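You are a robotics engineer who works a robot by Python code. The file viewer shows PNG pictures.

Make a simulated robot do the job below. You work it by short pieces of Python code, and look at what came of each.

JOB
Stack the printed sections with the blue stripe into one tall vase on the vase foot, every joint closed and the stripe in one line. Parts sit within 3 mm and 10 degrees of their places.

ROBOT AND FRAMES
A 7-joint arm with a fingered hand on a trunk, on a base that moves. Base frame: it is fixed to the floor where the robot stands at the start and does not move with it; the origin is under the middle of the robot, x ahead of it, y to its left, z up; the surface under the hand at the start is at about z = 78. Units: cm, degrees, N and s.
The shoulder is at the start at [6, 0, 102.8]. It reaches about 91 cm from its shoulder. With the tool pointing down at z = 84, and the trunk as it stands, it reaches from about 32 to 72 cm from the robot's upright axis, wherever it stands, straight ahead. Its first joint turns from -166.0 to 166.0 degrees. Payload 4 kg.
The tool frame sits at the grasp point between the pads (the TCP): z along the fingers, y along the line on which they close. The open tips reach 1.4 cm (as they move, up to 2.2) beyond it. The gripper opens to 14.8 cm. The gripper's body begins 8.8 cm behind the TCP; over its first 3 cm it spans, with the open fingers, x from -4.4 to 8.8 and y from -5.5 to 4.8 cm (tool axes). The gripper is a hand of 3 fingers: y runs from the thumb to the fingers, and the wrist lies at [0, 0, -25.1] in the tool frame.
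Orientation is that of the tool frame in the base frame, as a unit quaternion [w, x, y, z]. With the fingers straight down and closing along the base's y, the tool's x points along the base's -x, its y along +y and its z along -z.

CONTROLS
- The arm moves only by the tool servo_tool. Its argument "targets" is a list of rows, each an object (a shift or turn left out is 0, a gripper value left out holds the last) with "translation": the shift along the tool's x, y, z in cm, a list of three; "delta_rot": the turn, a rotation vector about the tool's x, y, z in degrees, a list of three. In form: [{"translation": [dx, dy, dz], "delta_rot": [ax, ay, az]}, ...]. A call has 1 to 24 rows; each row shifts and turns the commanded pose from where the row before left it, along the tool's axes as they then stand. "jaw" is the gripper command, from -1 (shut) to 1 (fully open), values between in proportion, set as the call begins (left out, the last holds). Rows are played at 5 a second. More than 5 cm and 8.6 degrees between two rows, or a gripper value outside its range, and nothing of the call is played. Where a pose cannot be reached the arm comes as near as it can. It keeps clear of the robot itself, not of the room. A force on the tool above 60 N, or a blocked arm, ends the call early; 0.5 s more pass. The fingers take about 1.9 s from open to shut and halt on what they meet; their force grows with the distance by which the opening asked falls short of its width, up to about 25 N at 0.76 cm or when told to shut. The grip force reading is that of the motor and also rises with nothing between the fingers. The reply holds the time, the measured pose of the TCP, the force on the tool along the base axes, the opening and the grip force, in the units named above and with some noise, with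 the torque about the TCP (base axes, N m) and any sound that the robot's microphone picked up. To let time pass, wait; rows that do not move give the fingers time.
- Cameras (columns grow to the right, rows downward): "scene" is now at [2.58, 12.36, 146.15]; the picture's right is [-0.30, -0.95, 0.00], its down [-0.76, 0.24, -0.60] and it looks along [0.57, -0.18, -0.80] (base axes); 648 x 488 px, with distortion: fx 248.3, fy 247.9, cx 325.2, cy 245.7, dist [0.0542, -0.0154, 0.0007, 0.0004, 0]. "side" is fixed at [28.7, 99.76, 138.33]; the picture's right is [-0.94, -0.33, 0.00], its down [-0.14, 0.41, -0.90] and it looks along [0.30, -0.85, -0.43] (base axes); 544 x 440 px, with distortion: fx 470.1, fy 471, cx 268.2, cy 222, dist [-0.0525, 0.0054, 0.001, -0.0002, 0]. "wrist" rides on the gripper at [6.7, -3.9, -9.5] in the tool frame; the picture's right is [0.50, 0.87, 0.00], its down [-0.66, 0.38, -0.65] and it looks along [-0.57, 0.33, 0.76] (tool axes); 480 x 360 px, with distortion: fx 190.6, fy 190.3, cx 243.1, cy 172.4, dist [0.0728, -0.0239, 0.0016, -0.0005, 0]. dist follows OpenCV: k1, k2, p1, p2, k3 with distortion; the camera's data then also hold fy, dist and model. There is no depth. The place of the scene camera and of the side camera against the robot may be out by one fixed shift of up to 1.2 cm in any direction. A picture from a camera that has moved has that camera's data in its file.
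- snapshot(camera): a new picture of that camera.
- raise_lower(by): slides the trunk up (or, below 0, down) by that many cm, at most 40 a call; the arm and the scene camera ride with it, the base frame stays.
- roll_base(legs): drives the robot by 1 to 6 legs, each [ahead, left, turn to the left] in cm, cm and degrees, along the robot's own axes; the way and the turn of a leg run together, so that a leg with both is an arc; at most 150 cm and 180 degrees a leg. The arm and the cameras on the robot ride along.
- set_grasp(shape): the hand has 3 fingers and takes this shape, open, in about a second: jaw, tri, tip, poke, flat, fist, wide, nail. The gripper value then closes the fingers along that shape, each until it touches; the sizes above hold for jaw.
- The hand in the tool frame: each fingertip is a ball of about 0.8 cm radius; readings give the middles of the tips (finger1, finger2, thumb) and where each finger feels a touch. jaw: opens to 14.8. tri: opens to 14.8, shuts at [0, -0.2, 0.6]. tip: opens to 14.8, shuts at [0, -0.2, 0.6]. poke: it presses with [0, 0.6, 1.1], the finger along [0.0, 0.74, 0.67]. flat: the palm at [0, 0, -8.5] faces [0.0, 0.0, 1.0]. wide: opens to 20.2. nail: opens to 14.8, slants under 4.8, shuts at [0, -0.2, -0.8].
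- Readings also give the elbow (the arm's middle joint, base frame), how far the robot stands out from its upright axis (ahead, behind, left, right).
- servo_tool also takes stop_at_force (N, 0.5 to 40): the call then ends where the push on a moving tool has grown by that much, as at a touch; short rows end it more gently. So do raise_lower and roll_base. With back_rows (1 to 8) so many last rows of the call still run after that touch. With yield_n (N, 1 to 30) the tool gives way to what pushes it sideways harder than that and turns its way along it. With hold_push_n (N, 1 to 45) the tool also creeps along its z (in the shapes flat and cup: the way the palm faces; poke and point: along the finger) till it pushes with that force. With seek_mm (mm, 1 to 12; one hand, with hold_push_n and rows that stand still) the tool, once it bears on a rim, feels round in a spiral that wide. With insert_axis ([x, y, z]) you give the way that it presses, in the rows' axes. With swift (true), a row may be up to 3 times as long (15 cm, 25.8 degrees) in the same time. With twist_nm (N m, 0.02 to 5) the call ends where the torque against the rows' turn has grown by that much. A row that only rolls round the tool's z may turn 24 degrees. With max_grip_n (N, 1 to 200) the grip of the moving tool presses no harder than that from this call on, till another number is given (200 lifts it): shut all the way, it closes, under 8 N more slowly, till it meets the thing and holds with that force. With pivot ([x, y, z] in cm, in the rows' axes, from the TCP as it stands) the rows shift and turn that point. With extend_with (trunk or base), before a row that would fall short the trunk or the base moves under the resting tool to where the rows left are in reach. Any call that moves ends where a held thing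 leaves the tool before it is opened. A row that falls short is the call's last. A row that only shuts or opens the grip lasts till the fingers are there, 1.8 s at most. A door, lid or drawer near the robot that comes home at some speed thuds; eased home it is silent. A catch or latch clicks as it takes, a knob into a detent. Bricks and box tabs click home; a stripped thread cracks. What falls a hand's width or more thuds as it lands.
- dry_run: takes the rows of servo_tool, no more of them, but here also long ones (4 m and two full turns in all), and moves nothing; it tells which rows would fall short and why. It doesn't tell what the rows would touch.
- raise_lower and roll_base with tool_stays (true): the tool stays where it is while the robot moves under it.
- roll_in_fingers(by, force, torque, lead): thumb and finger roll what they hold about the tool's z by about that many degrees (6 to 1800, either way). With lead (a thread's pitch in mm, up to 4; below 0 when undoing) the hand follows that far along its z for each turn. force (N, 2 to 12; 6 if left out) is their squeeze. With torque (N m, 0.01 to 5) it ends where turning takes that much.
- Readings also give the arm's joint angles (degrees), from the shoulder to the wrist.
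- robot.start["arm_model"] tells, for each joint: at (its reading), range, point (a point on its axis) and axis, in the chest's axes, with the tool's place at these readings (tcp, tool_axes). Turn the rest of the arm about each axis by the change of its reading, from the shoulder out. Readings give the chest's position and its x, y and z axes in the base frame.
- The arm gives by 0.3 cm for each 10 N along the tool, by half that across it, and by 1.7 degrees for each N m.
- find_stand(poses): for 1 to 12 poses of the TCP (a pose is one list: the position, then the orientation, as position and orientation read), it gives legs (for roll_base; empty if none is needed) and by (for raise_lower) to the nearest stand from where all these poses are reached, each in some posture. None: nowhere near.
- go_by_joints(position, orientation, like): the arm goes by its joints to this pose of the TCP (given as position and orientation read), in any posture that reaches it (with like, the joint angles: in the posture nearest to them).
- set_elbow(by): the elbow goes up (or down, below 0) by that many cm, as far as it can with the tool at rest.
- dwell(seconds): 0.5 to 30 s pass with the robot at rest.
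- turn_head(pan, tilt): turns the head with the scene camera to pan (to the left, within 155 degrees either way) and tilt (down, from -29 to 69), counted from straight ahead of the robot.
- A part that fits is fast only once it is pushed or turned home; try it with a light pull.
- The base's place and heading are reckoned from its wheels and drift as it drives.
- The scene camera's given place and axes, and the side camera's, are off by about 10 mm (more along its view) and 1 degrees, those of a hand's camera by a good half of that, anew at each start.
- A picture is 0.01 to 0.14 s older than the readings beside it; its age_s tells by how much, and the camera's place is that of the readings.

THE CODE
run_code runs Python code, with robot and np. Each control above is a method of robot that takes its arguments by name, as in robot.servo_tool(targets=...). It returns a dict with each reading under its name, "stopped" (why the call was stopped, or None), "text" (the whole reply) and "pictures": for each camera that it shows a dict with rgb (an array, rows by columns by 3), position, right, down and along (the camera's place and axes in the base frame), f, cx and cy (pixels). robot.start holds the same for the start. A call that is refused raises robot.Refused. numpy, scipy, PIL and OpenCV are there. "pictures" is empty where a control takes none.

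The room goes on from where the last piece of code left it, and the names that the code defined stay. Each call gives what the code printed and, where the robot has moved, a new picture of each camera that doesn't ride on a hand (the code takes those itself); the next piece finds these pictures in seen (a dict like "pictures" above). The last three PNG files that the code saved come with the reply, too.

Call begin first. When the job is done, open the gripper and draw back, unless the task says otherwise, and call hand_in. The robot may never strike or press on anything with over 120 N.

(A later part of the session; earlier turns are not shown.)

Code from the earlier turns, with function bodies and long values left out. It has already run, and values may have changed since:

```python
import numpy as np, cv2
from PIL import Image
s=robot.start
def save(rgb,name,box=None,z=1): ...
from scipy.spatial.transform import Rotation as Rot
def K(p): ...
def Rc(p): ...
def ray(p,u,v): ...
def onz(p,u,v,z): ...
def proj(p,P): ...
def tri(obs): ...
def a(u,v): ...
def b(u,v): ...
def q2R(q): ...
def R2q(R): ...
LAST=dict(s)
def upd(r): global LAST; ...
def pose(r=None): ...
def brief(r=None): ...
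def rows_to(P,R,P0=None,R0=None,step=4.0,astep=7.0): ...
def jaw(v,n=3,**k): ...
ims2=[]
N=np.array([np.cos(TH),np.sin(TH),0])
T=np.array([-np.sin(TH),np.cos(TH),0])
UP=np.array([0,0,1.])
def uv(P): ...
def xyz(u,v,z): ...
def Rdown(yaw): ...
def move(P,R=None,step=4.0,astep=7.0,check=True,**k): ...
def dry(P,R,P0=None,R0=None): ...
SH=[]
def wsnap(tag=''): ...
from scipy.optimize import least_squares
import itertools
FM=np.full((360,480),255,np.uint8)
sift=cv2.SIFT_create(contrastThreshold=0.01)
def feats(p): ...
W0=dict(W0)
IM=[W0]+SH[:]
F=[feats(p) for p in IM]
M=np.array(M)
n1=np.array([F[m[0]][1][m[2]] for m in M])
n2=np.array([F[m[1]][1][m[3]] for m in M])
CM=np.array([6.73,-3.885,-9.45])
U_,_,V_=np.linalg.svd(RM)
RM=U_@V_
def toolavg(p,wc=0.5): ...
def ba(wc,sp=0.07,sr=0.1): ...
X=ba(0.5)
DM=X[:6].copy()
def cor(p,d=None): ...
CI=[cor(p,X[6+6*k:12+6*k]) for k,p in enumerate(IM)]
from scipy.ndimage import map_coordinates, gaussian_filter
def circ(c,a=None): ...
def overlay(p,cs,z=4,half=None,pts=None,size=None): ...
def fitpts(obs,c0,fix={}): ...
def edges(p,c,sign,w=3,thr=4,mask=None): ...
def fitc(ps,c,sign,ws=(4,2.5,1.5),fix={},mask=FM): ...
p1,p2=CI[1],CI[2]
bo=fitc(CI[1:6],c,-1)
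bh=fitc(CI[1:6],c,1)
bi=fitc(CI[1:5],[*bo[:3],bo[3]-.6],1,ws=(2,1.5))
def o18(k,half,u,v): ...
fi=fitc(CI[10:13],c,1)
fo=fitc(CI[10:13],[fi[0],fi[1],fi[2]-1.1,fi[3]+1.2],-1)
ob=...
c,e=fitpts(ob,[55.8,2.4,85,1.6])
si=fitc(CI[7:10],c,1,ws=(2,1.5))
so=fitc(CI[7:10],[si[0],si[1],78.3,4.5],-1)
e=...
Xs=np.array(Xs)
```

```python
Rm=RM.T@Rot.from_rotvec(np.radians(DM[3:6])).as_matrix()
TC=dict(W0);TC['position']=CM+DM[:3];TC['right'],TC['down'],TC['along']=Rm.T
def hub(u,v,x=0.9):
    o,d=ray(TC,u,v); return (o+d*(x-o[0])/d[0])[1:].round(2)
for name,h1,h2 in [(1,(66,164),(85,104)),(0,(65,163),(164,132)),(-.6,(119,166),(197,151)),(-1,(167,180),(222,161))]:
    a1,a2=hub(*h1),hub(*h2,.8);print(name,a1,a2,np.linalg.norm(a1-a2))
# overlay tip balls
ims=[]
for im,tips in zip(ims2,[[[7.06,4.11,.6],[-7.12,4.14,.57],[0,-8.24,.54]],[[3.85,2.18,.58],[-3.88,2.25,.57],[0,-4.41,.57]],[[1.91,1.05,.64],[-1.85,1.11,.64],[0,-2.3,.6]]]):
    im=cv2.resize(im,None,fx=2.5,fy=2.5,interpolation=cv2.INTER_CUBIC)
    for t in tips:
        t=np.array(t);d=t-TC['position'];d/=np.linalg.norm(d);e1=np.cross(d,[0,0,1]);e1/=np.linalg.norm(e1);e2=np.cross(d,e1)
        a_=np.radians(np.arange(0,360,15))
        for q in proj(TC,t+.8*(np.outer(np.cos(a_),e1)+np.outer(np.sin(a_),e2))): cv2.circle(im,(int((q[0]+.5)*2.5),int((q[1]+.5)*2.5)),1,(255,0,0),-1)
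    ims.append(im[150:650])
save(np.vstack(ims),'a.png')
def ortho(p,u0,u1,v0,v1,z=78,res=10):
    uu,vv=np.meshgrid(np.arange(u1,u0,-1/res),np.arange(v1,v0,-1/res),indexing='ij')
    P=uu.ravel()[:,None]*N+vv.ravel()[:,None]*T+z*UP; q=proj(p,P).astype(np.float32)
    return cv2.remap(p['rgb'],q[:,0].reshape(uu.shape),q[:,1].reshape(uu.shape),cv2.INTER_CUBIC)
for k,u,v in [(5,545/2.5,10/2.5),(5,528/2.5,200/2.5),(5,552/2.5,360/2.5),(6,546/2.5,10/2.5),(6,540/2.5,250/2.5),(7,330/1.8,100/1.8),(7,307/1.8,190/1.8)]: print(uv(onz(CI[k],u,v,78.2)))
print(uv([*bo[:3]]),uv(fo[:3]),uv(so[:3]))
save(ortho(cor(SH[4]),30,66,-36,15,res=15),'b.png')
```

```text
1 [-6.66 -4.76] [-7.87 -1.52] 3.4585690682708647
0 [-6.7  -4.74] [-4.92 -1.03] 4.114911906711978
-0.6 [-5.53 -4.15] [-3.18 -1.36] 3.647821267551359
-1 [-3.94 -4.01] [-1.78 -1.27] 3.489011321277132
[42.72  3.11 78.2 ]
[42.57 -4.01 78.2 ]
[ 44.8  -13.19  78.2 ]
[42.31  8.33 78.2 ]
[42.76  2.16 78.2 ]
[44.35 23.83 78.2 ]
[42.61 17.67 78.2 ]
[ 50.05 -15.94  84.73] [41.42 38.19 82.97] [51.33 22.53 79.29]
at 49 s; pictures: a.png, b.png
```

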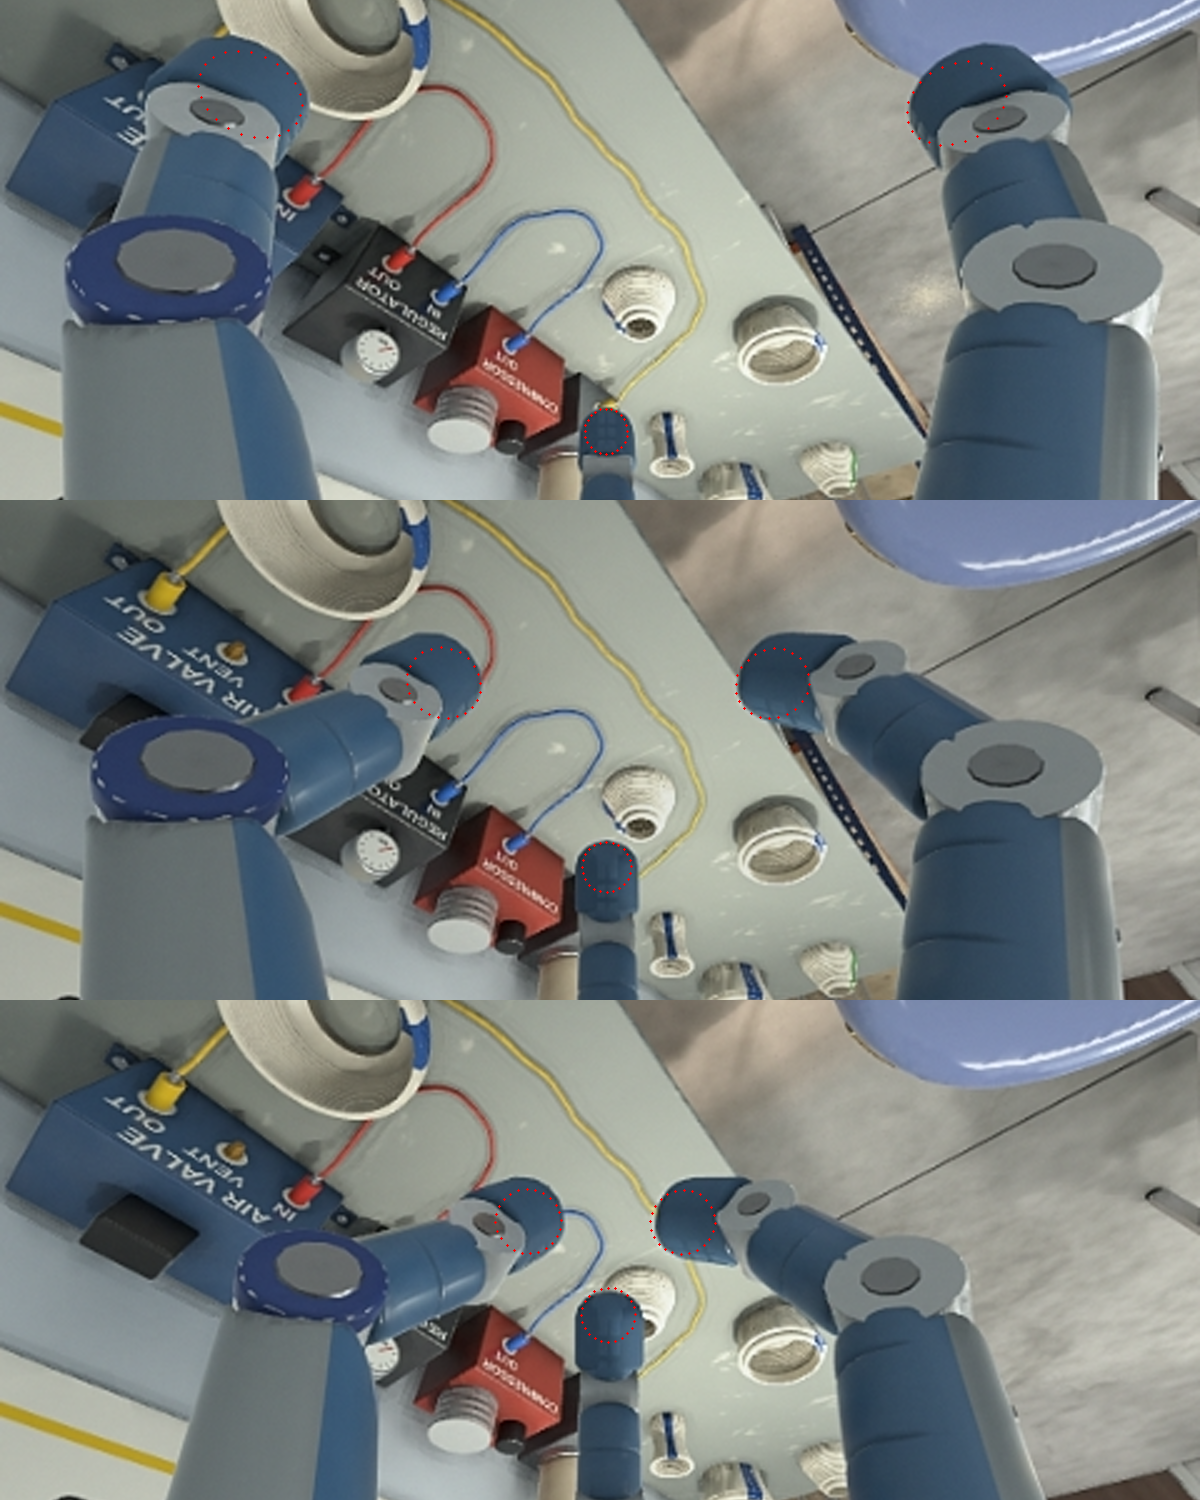

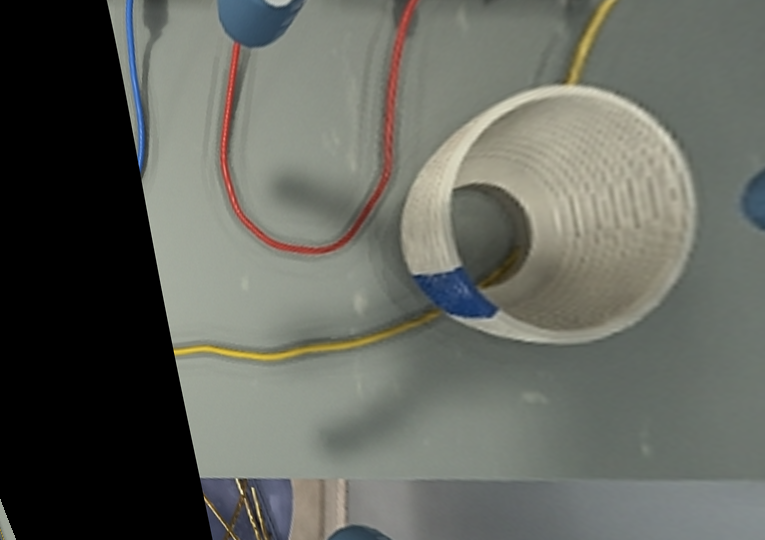

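```python
def goto(P,R=None,tol=0.12,**k):
    P=np.array(P,float); R=pose()[1] if R is None else R
    r=move(P,R,check=False,**k)
    if r['stopped']: return r
    p,Rm=pose(); e=np.linalg.norm(p-P)
    if e>0.6: print('far off',(p-P).round(2),r['text']); return r
    if e>tol*2: r=move(P,R,check=False)
    return r
BC=np.array([41.23,-32.53,0])
move([50,15,98],Rdown(-110.6),check=False)
move([42,-12,98],Rdown(-110.6),check=False)
goto(BC+[0,0,92],Rdown(-110.6)); brief()
goto(BC+[0,0,84.6],Rdown(-110.6),stop_at_force=4); brief()
p=wsnap('bowl grasp'); save(p['rgb'],'a.png',None,2)
```

```text
{'stopped': None, 'time_s': 54.2, 'position': [41.1, -32.49, 91.9], 'orientation': [0.002, 0.822, 0.569, 0.0], 'ft_force': [0.0, 0.4, 0.5], 'torque': [0.0, 0.02, -0.02], 'finger_gap': 14.69, 'grip_force': 0.0, 'joint angles': [18.5, 30.3, -32.8, 95.3, 18.4, 59.6, -36.5]}
{'stopped': None, 'time_s': 57.4, 'position': [41.32, -32.55, 84.61], 'orientation': [0.002, 0.822, 0.569, 0.0], 'ft_force': [0.1, 0.0, -0.1], 'torque': [-0.02, 0.0, -0.05], 'finger_gap': 14.69, 'grip_force': 0.1, 'joint angles': [21.0, 36.7, -29.2, 99.0, 22.3, 49.9, -39.3]}
at 57 s; pictures: scene, side, a.png
```

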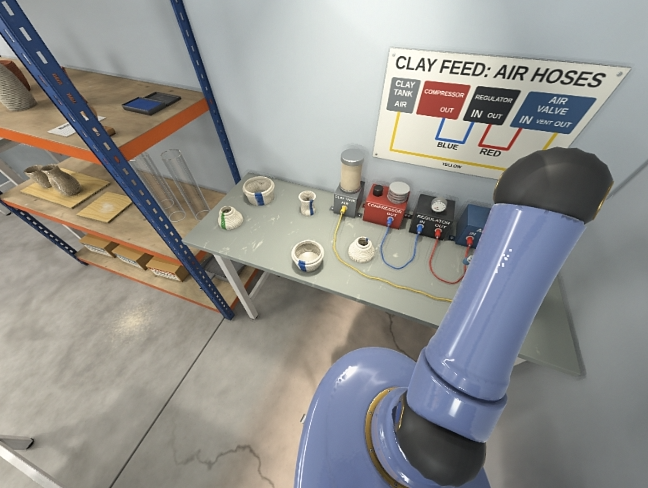

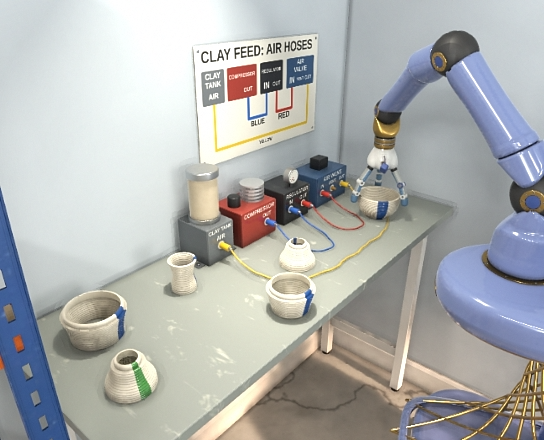

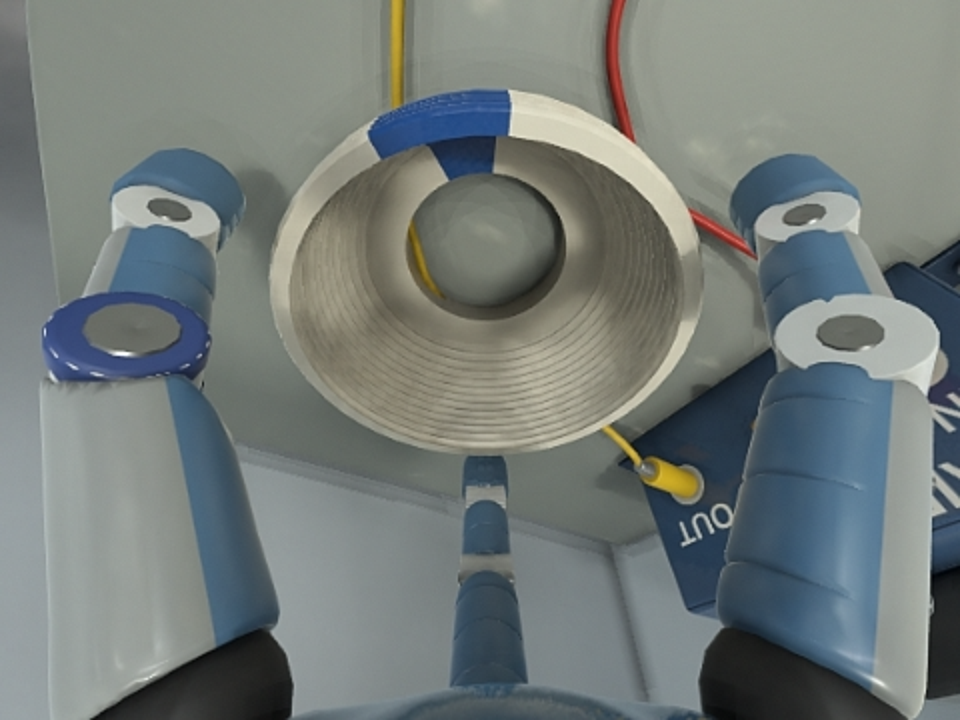

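```python
def tipcircle(r=None):
    t=np.array((r or LAST)['fingertips']); A=np.c_[2*t[:,:2],np.ones(3)]; x=np.linalg.solve(A,(t[:,:2]**2).sum(1))
    return np.array([x[0],x[1],t[:,2].mean()]).round(2),round(float(np.sqrt(x[2]+x[0]**2+x[1]**2)),2)
def dwell(t=1.5):
    r=upd(robot.dwell(seconds=t)); print('F',r.get('mean force'),r['ft_force'],r['torque'],r['position']); return r
r=dwell()
r=jaw(-1,max_grip_n=10); print(r['text']); print(tipcircle())
P,R=pose(); move(P+[0,0,2],step=0.7); r=dwell(2); print(r['text'],tipcircle())
p=wsnap('bowl held'); save(p['rgb'],'a.png',None,2)
```

```text
F [-0.27, 0.06, -0.07] [1.2, -0.3, 0.3] [0.03, 0.0, 0.01] [41.31, -32.56, 84.62]
time_s: 60.5
position: [41.33, -32.58, 84.63]
orientation: [0.002, 0.822, 0.569, 0.0]
ft_force: [0.9, 0.8, 0.5]
mean force: [0.25, -0.05, 0.08]
torque: [0.0, 0.03, -0.03]
finger_gap: 12.37
grip_force: 10.2
shape: jaw
fingertips: [[6.05, 3.45, 0.61], [-5.9, 3.29, 0.61], [0.03, -7.04, 0.58]]
touch: [[5.5, 3.11, 0.63], [-5.46, 3.04, 0.61], [0.1, -6.34, 0.67]]
joint angles: [21.0, 36.7, -29.3, 98.9, 22.2, 50.0, -39.3]
elbow: [26.33, -9.64, 127.57]
joints allow a turn about the tool's z of: [240.0, -190.0]
trunk travel left (down, up): [-46.3, 12.7]
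robot x, y, heading: [-0.27, 0.03, -0.2]
stands out: [48.3, 28.5, 32.9, 41.0]
chest position: [0.1, -0.11, 102.9]
chest axes: [[1.0, 0.0, -0.0001], [0.0, 1.0, 0.0], [0.0001, 0.0, 1.0]]
head pan, tilt: [0.0, 50.0]
(array([ 0.12, -0.12,  0.6 ]), 6.92)
F [-0.18, 0.14, -2.04] [-0.4, -0.5, -1.8] [-0.03, -0.02, 0.0] [41.16, -32.57, 86.61]
time_s: 63.6
position: [41.16, -32.57, 86.61]
orientation: [0.002, 0.822, 0.569, 0.0]
ft_force: [-0.4, -0.5, -1.8]
mean force: [-0.18, 0.14, -2.04]
torque: [-0.03, -0.02, 0.0]
finger_gap: 12.26
grip_force: 9.9
shape: jaw
fingertips: [[6.0, 3.41, 0.5], [-5.9, 3.35, 0.67], [-0.06, -6.96, 0.62]]
touch: [[5.56, 3.0, 0.64], [-5.37, 3.1, 0.63], [0.07, -6.54, 0.47]]
joint angles: [20.5, 34.7, -30.1, 98.3, 20.9, 52.5, -38.4]
elbow: [25.9, -9.37, 128.7]
trunk travel left (down, up): [-46.3, 12.7]
robot x, y, heading: [-0.27, 0.03, -0.2]
stands out: [48.2, 28.5, 32.9, 40.9]
chest position: [0.11, -0.12, 102.9]
chest axes: [[1.0, 0.0, -0.0002], [0.0, 1.0, 0.0001], [0.0002, -0.0001, 1.0]]
head pan, tilt: [0.0, 50.0] (array([ 0.07, -0.08,  0.6 ]), 6.88)
at 64 s; pictures: scene, side, a.png
```

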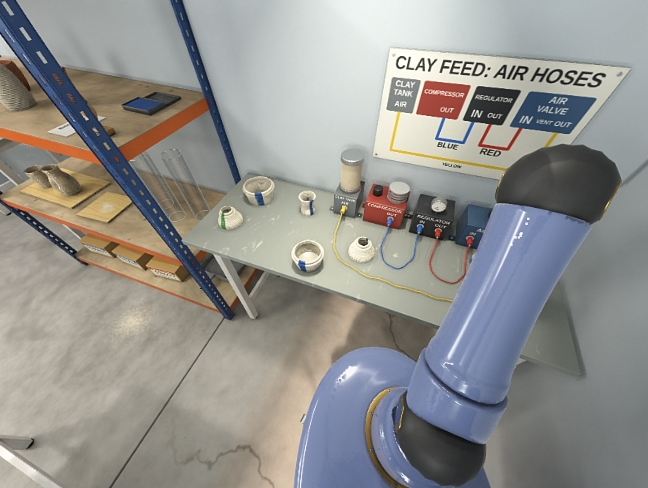

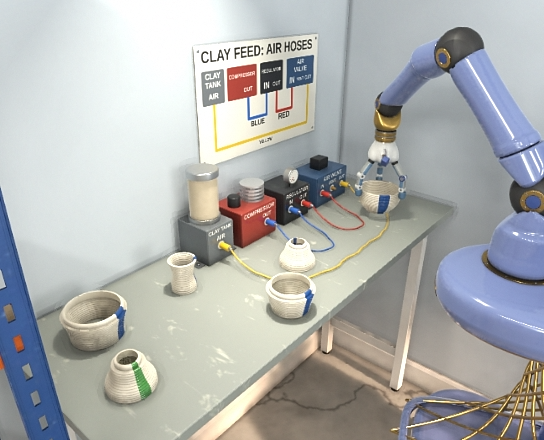

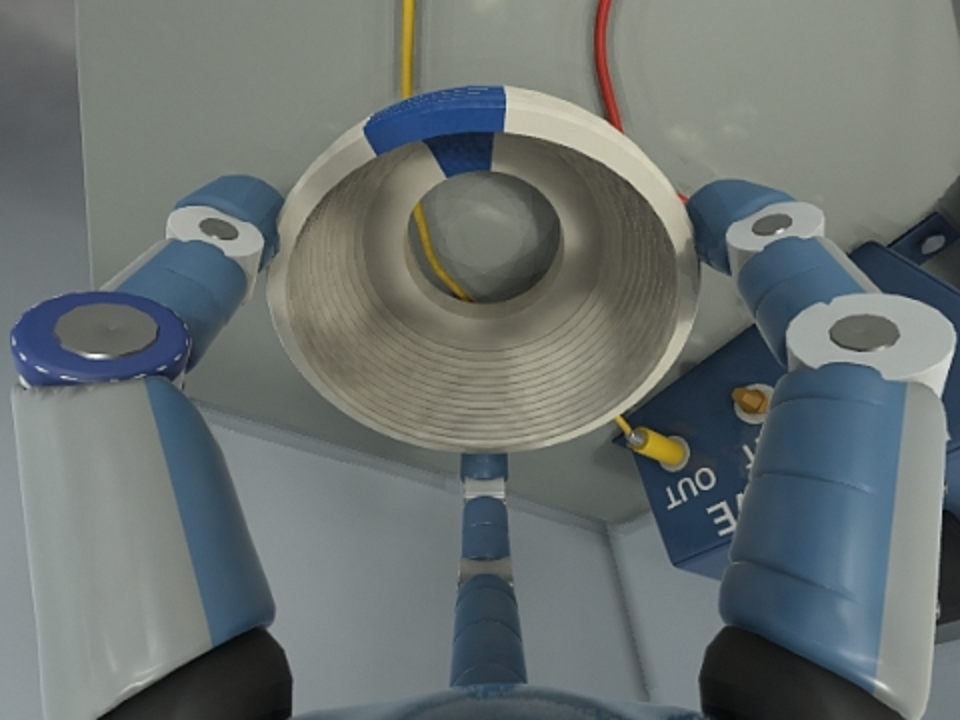

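```python
Rg=Rdown(-110.6)
goto(xyz(37.4,-13,86.6),Rg,step=2); p=wsnap('edge'); q=cor(p)
# locate the table edge in this picture
def tedge(q,u0=34.2,vs=None,z=78):
    g=gaussian_filter(q['rgb'].astype(float),(0.6,0.6,0)); out=[]
    for v in vs:
        us=np.arange(u0-1.5,u0+1.5,.02); px=proj(q,[xyz(u,v,z) for u in us])
        if px.min()<2 or px[:,0].max()>477 or px[:,1].max()>357: continue
        f=np.array([map_coordinates(g[...,c],[px[:,1],px[:,0]],order=1) for c in range(3)]); d=np.linalg.norm(f[:,8:]-f[:,:-8],axis=0); k=d.argmax()
        out.append((v,round(us[k+4],2),round(d[k])))
    return out
print(tedge(q,vs=np.arange(-34,0,2.)))
save(p['rgb'],'a.png',None,2); brief(); print(uv(pose()[0]))
```

```text
[(np.float64(-34.0), np.float64(33.96), 11), (np.float64(-32.0), np.float64(33.98), 16), (np.float64(-30.0), np.float64(34.72), 24), (np.float64(-28.0), np.float64(33.3), 9), (np.float64(-26.0), np.float64(35.46), 6), (np.float64(-24.0), np.float64(33.42), 9), (np.float64(-22.0), np.float64(32.82), 9), (np.float64(-20.0), np.float64(34.52), 7), (np.float64(-18.0), np.float64(33.04), 12), (np.float64(-16.0), np.float64(34.16), 47), (np.float64(-14.0), np.float64(33.88), 72), (np.float64(-12.0), np.float64(34.5), 61), (np.float64(-10.0), np.float64(34.36), 48), (np.float64(-8.0), np.float64(35.18), 132)]
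{'stopped': None, 'time_s': 65.8, 'position': [30.23, -25.23, 86.63], 'orientation': [-0.002, 0.822, 0.569, -0.001], 'ft_force': [-0.8, -0.5, -2.6], 'torque': [-0.02, 0.02, 0.0], 'finger_gap': 12.26, 'grip_force': 10.3, 'joint angles': [15.7, 16.9, -33.9, 126.4, 14.3, 40.6, -38.8]}
[ 37.17 -12.98  86.63]
at 66 s; pictures: scene, side, a.png
```

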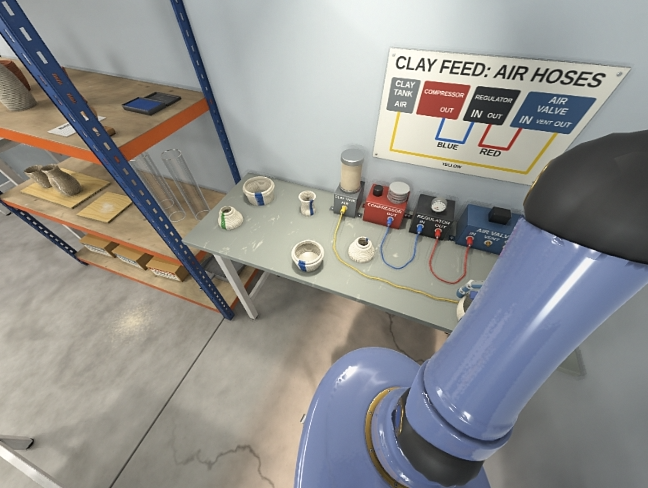

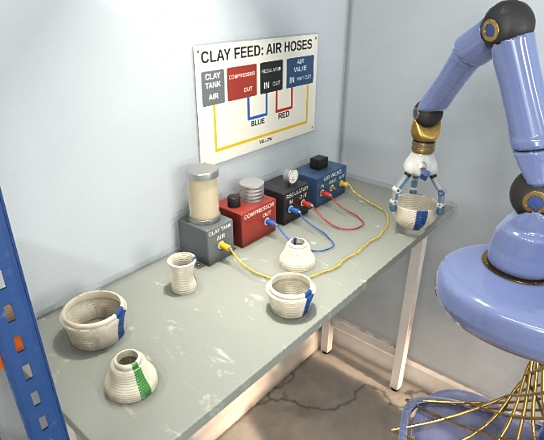

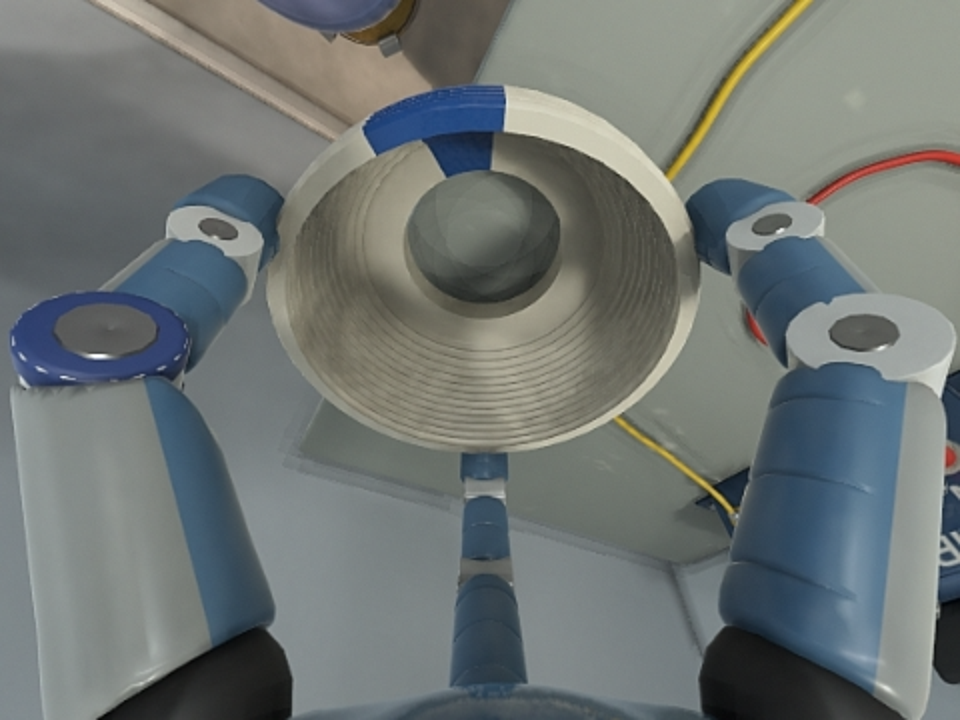

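```python
print(uv(onz(q,512/2,3/2,78)),uv(onz(q,477/2,80/2,78)),uv(onz(q,320/2,402/2,78)))
def down(d,step=0.2,f=2.5,dirv=(0,0,-1),**k):
    P,R=pose(); r=upd(robot.servo_tool(targets=rows_to(P+d*np.array(dirv),R,step=step),stop_at_force=f,**k)); brief(); return r
down(1.6,0.4,4); down(1.0,0.1,3); dwell(1)
```

```text
[34.05 -5.71 78.  ] [34.06 -8.19 78.  ] [ 33.86 -30.2   78.  ]
{'stopped': None, 'time_s': 67.1, 'position': [30.23, -25.11, 85.1], 'orientation': [-0.002, 0.822, 0.569, -0.001], 'ft_force': [0.0, 0.4, -2.4], 'torque': [-0.03, 0.02, -0.02], 'finger_gap': 12.24, 'grip_force': 10.1, 'joint angles': [17.1, 18.9, -32.7, 127.3, 16.4, 38.0, -40.8]}
{'stopped': "stopped in row 6: the force on the tool changed by as much as was asked; the commanded pose now lies on the row's line, as far along as the tool got", 'time_s': 68.9, 'position': [30.32, -25.37, 84.74], 'orientation': [-0.002, 0.822, 0.569, -0.002], 'ft_force': [-0.3, -0.1, -1.5], 'torque': [-0.09, 0.0, -0.01], 'finger_gap': 12.25, 'grip_force': 10.4, 'joint angles': [17.4, 19.5, -32.3, 127.4, 16.9, 37.4, -41.2]}
F [-0.14, 0.35, -1.33] [0.2, -0.3, -0.6] [-0.07, 0.0, -0.02] [30.32, -25.38, 84.73]
at 70 s; pictures: scene, side
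```

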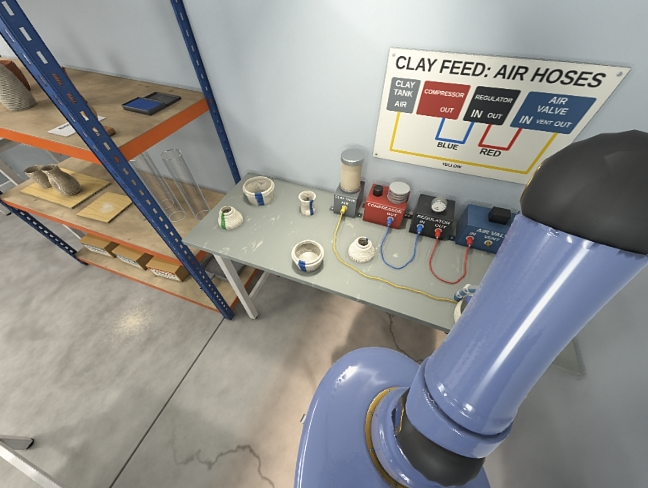

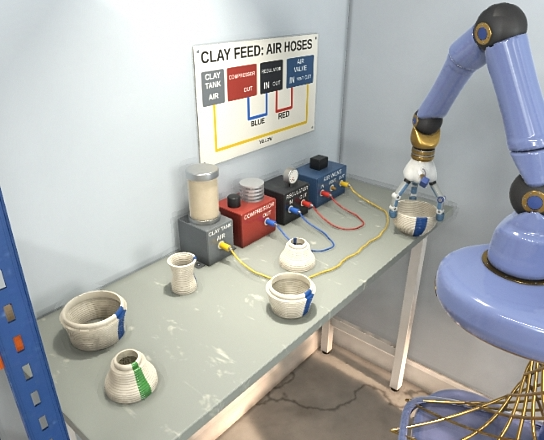

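```python
def rel(d,rv=(0,0,0),step=4,astep=7,**k):
    P,R=pose(); R2=Rot.from_rotvec(np.radians(rv)).as_matrix()@R
    rows=rows_to(P+np.array(d,float),R2,step=step,astep=astep)
    for i in range(0,len(rows),24):
        r=upd(robot.servo_tool(targets=rows[i:i+24],**k))
        if r['stopped']: print('STOPPED',r['stopped']); break
    return r
rel([0,0,.3]); rel(-0.3*N); down(0.8,0.1,4); dwell(1); print(uv(pose()[0]))
if LAST['mean force'][2]>-0.8:
    jaw(1); brief()
    rel([0,0,7],step=1.5); p=wsnap('bowl edge'); save(p['rgb'],'a.png',None,2); brief()
```

```text
{'stopped': "stopped in row 6: the force on the tool changed by as much as was asked; the commanded pose now lies on the row's line, as far along as the tool got", 'time_s': 73.0, 'position': [29.93, -25.2, 84.66], 'orientation': [-0.002, 0.822, 0.569, -0.002], 'ft_force': [-0.4, 0.5, -1.3], 'torque': [-0.01, -0.02, 0.02], 'finger_gap': 12.24, 'grip_force': 10.1, 'joint angles': [17.5, 19.1, -32.4, 128.0, 16.7, 37.1, -41.4]}
F [-0.58, 0.15, -0.72] [0.2, 0.1, -1.6] [-0.08, 0.0, -0.03] [29.93, -25.2, 84.66]
[ 36.88 -13.06  84.66]
{'stopped': None, 'time_s': 75.7, 'position': [29.93, -25.2, 84.64], 'orientation': [-0.002, 0.822, 0.569, -0.001], 'ft_force': [0.1, 0.4, 0.2], 'torque': [-0.03, 0.03, -0.01], 'finger_gap': 14.8, 'grip_force': 0.1, 'joint angles': [17.6, 19.2, -32.3, 127.9, 16.8, 37.2, -41.4]}
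{'stopped': None, 'time_s': 77.1, 'position': [29.73, -25.03, 91.68], 'orientation': [-0.001, 0.822, 0.569, -0.001], 'ft_force': [-0.6, -0.1, -0.3], 'torque': [-0.03, 0.0, 0.0], 'finger_gap': 14.8, 'grip_force': 0.1, 'joint angles': [13.2, 9.6, -36.0, 124.0, 7.4, 48.6, -33.1]}
at 77 s; pictures: scene, side, a.png
```

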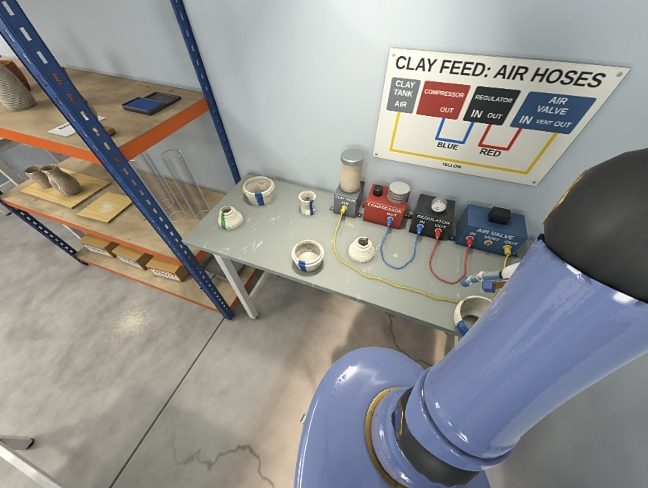

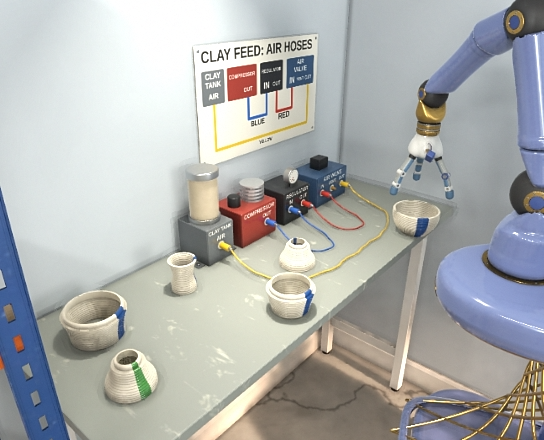

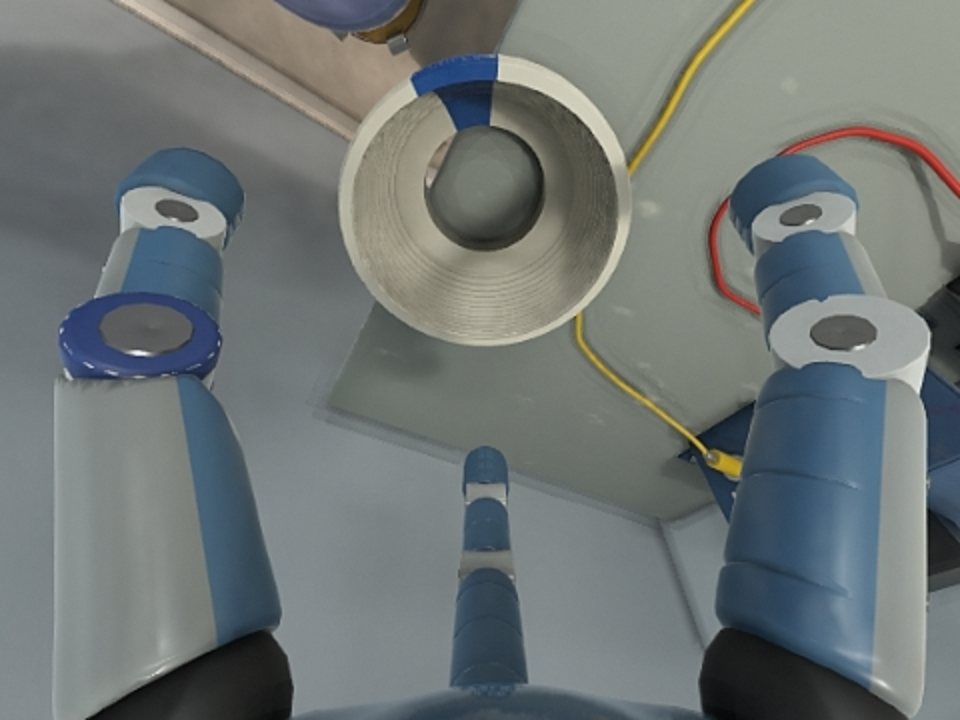

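```python
rel([0,0,8]); move([42,0,104],Rdown(-110.6),check=False); print(LAST['stands out'])
r=upd(robot.roll_base(legs=[[-8.1,6.3,0],[0,0,-20.4],[-32,0,0]])); print(r['text'])
b_=LAST['robot x, y, heading']; print(uv([b_[0],b_[1],0]), uv(pose()[0]))
```

```text
[49.7, 28.5, 32.9, 26.1]
time_s: 84.3
position: [0.97, 2.72, 103.88]
orientation: [0.001, 0.912, 0.41, 0.0]
ft_force: [-0.5, 0.4, -0.6]
torque: [0.0, -0.01, 0.01]
finger_gap: 14.8
grip_force: 0.1
shape: jaw
fingertips: [[7.17, 4.15, 0.67], [-7.07, 4.11, 0.65], [-0.03, -8.17, 0.66]]
joint angles: [-10.4, 1.3, -10.7, 108.2, 0.1, 70.5, 20.3]
elbow: [-28.52, 14.25, 136.54]
trunk travel left (down, up): [-46.3, 12.7]
robot x, y, heading: [-38.52, 18.32, -21.3]
stands out: [49.6, 33.4, 32.9, 28.1]
chest position: [-38.3, 17.98, 102.67]
chest axes: [[0.9338, -0.3579, 0.0003], [0.3579, 0.9338, -0.0001], [-0.0002, 0.0002, 1.0]]
head pan, tilt: [0.0, 50.0]
[-42.5   3.6   0. ] [-5.0000e-02  2.8900e+00  1.0388e+02]
at 84 s; pictures: scene, side
```

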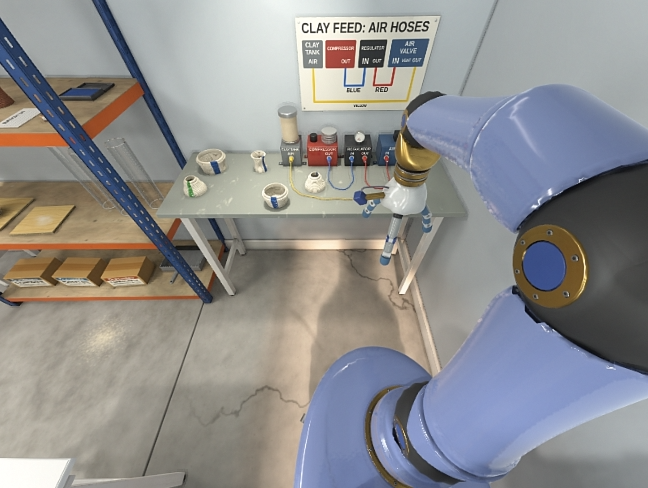

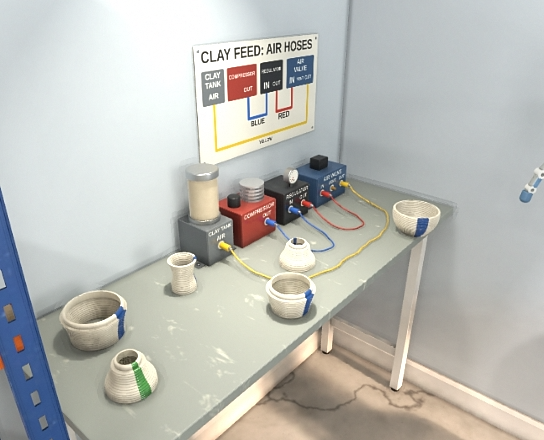

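```python
def Rside(t,flip=False):
    t=np.radians(t); z=N*np.cos(t)+UP*np.sin(t); y=UP*np.cos(t)-N*np.sin(t); R=np.c_[np.cross(y,z),y,z]
    return Rot.from_rotvec(np.pi*N).as_matrix()@R if flip else R
dry(xyz(20,-10,95),Rside(0))
r=move(xyz(20,-10,95),Rside(0),step=3,astep=6); print(r['text'])
```

```text
every row is in reach
fingertips at the last pose, as now bent (base frame): [[18.3, -10.1, 99.1], [13.3, -23.3, 99.2], [15.8, -16.7, 86.9]]
time_s: 88.9
position: [15.13, -16.47, 95.14]
orientation: [0.581, 0.581, 0.405, 0.401]
ft_force: [0.1, 0.2, -0.1]
torque: [0.0, -0.02, 0.02]
finger_gap: 14.8
grip_force: 0.1
shape: jaw
fingertips: [[7.17, 4.15, 0.67], [-7.07, 4.11, 0.65], [-0.03, -8.17, 0.66]]
joint angles: [-21.8, 55.9, -50.5, 129.9, -9.8, -91.3, 39.8]
elbow: [-3.26, 13.55, 119.67]
joints allow a turn about the tool's z of: [290.0, -280.0]
trunk travel left (down, up): [-46.3, 12.7]
robot x, y, heading: [-38.48, 18.31, -21.3]
stands out: [63.8, 33.4, 32.9, 28.1]
chest position: [-38.25, 18.05, 102.62]
chest axes: [[0.9338, -0.3579, 0.0001], [0.3579, 0.9338, -0.0001], [0.0, 0.0001, 1.0]]
head pan, tilt: [0.0, 50.0]
at 89 s; pictures: scene, side
```

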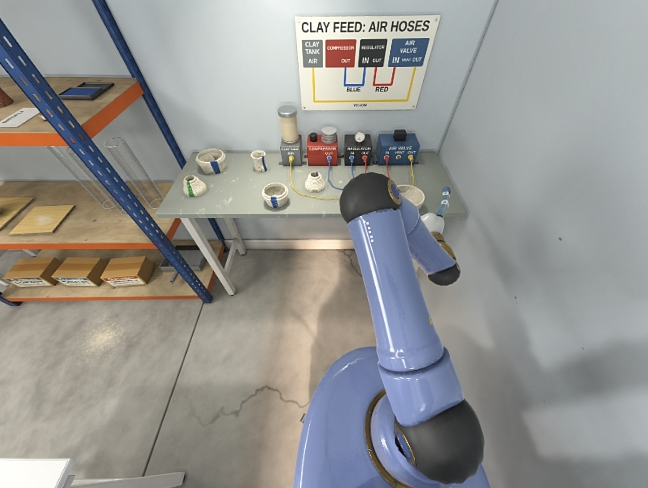

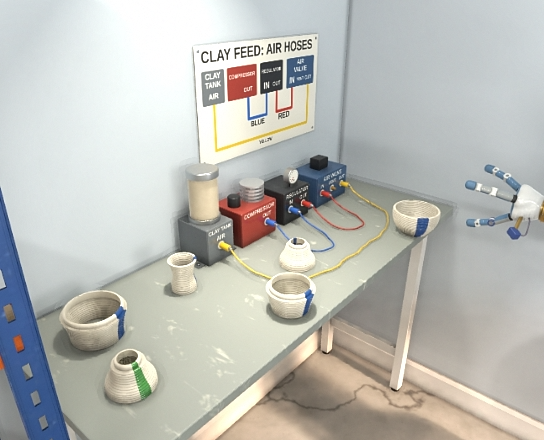

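```python
n0=len(SH)
r=upd(robot.raise_lower(by=-8,tool_stays=True)); brief()
for P,t in [(xyz(24,-6,92),-20),(xyz(26,-13,87),-8),(xyz(25,-8,82),0),(xyz(26,-13,83),6)]:
    move(P,Rside(t),step=3,astep=6,check=False); brief(); wsnap('side bowl')
save(np.vstack([np.hstack([SH[-4]['rgb'],SH[-3]['rgb']]),np.hstack([SH[-2]['rgb'],SH[-1]['rgb']])]),'a.png',None,1.7)
save(SH[-1]['rgb'],'b.png',(110,0,380,220),4.5)
```

```text
{'stopped': None, 'time_s': 90.8, 'position': [15.26, -16.43, 95.22], 'orientation': [0.581, 0.581, 0.405, 0.401], 'ft_force': [-1.1, -0.2, 0.1], 'torque': [-0.02, -0.03, 0.01], 'finger_gap': 14.8, 'grip_force': 0.2, 'joint angles': [-28.5, 43.9, -60.6, 131.5, -19.0, -82.1, 42.0]}
{'stopped': None, 'time_s': 92.1, 'position': [20.54, -14.15, 91.92], 'orientation': [0.473, 0.673, 0.464, 0.328], 'ft_force': [-0.3, -0.2, 1.1], 'torque': [0.02, 0.02, 0.01], 'finger_gap': 14.8, 'grip_force': 0.1, 'joint angles': [-36.3, 38.3, -61.8, 122.6, -35.0, -51.7, 51.7]}
{'stopped': None, 'time_s': 93.1, 'position': [19.54, -21.29, 87.05], 'orientation': [0.538, 0.621, 0.431, 0.372], 'ft_force': [0.0, 1.1, 0.0], 'torque': [-0.01, 0.02, 0.01], 'finger_gap': 14.8, 'grip_force': 0.0, 'joint angles': [-19.4, 55.9, -53.9, 117.0, -19.9, -75.2, 46.9]}
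{'stopped': None, 'time_s': 94.0, 'position': [20.55, -16.21, 81.89], 'orientation': [0.581, 0.582, 0.404, 0.401], 'ft_force': [-0.2, -0.7, 0.7], 'torque': [-0.02, -0.02, 0.0], 'finger_gap': 14.8, 'grip_force': 0.1, 'joint angles': [-21.7, 64.7, -44.2, 118.9, -1.0, -86.1, 38.9]}
{'stopped': None, 'time_s': 94.9, 'position': [19.79, -21.43, 83.19], 'orientation': [0.612, 0.548, 0.38, 0.425], 'ft_force': [-0.1, 0.3, 0.2], 'torque': [-0.03, 0.02, -0.02], 'finger_gap': 14.8, 'grip_force': 0.1, 'joint angles': [-13.3, 68.7, -43.9, 111.6, -0.8, -92.1, 40.8]}
at 95 s; pictures: scene, side, a.png, b.png
```

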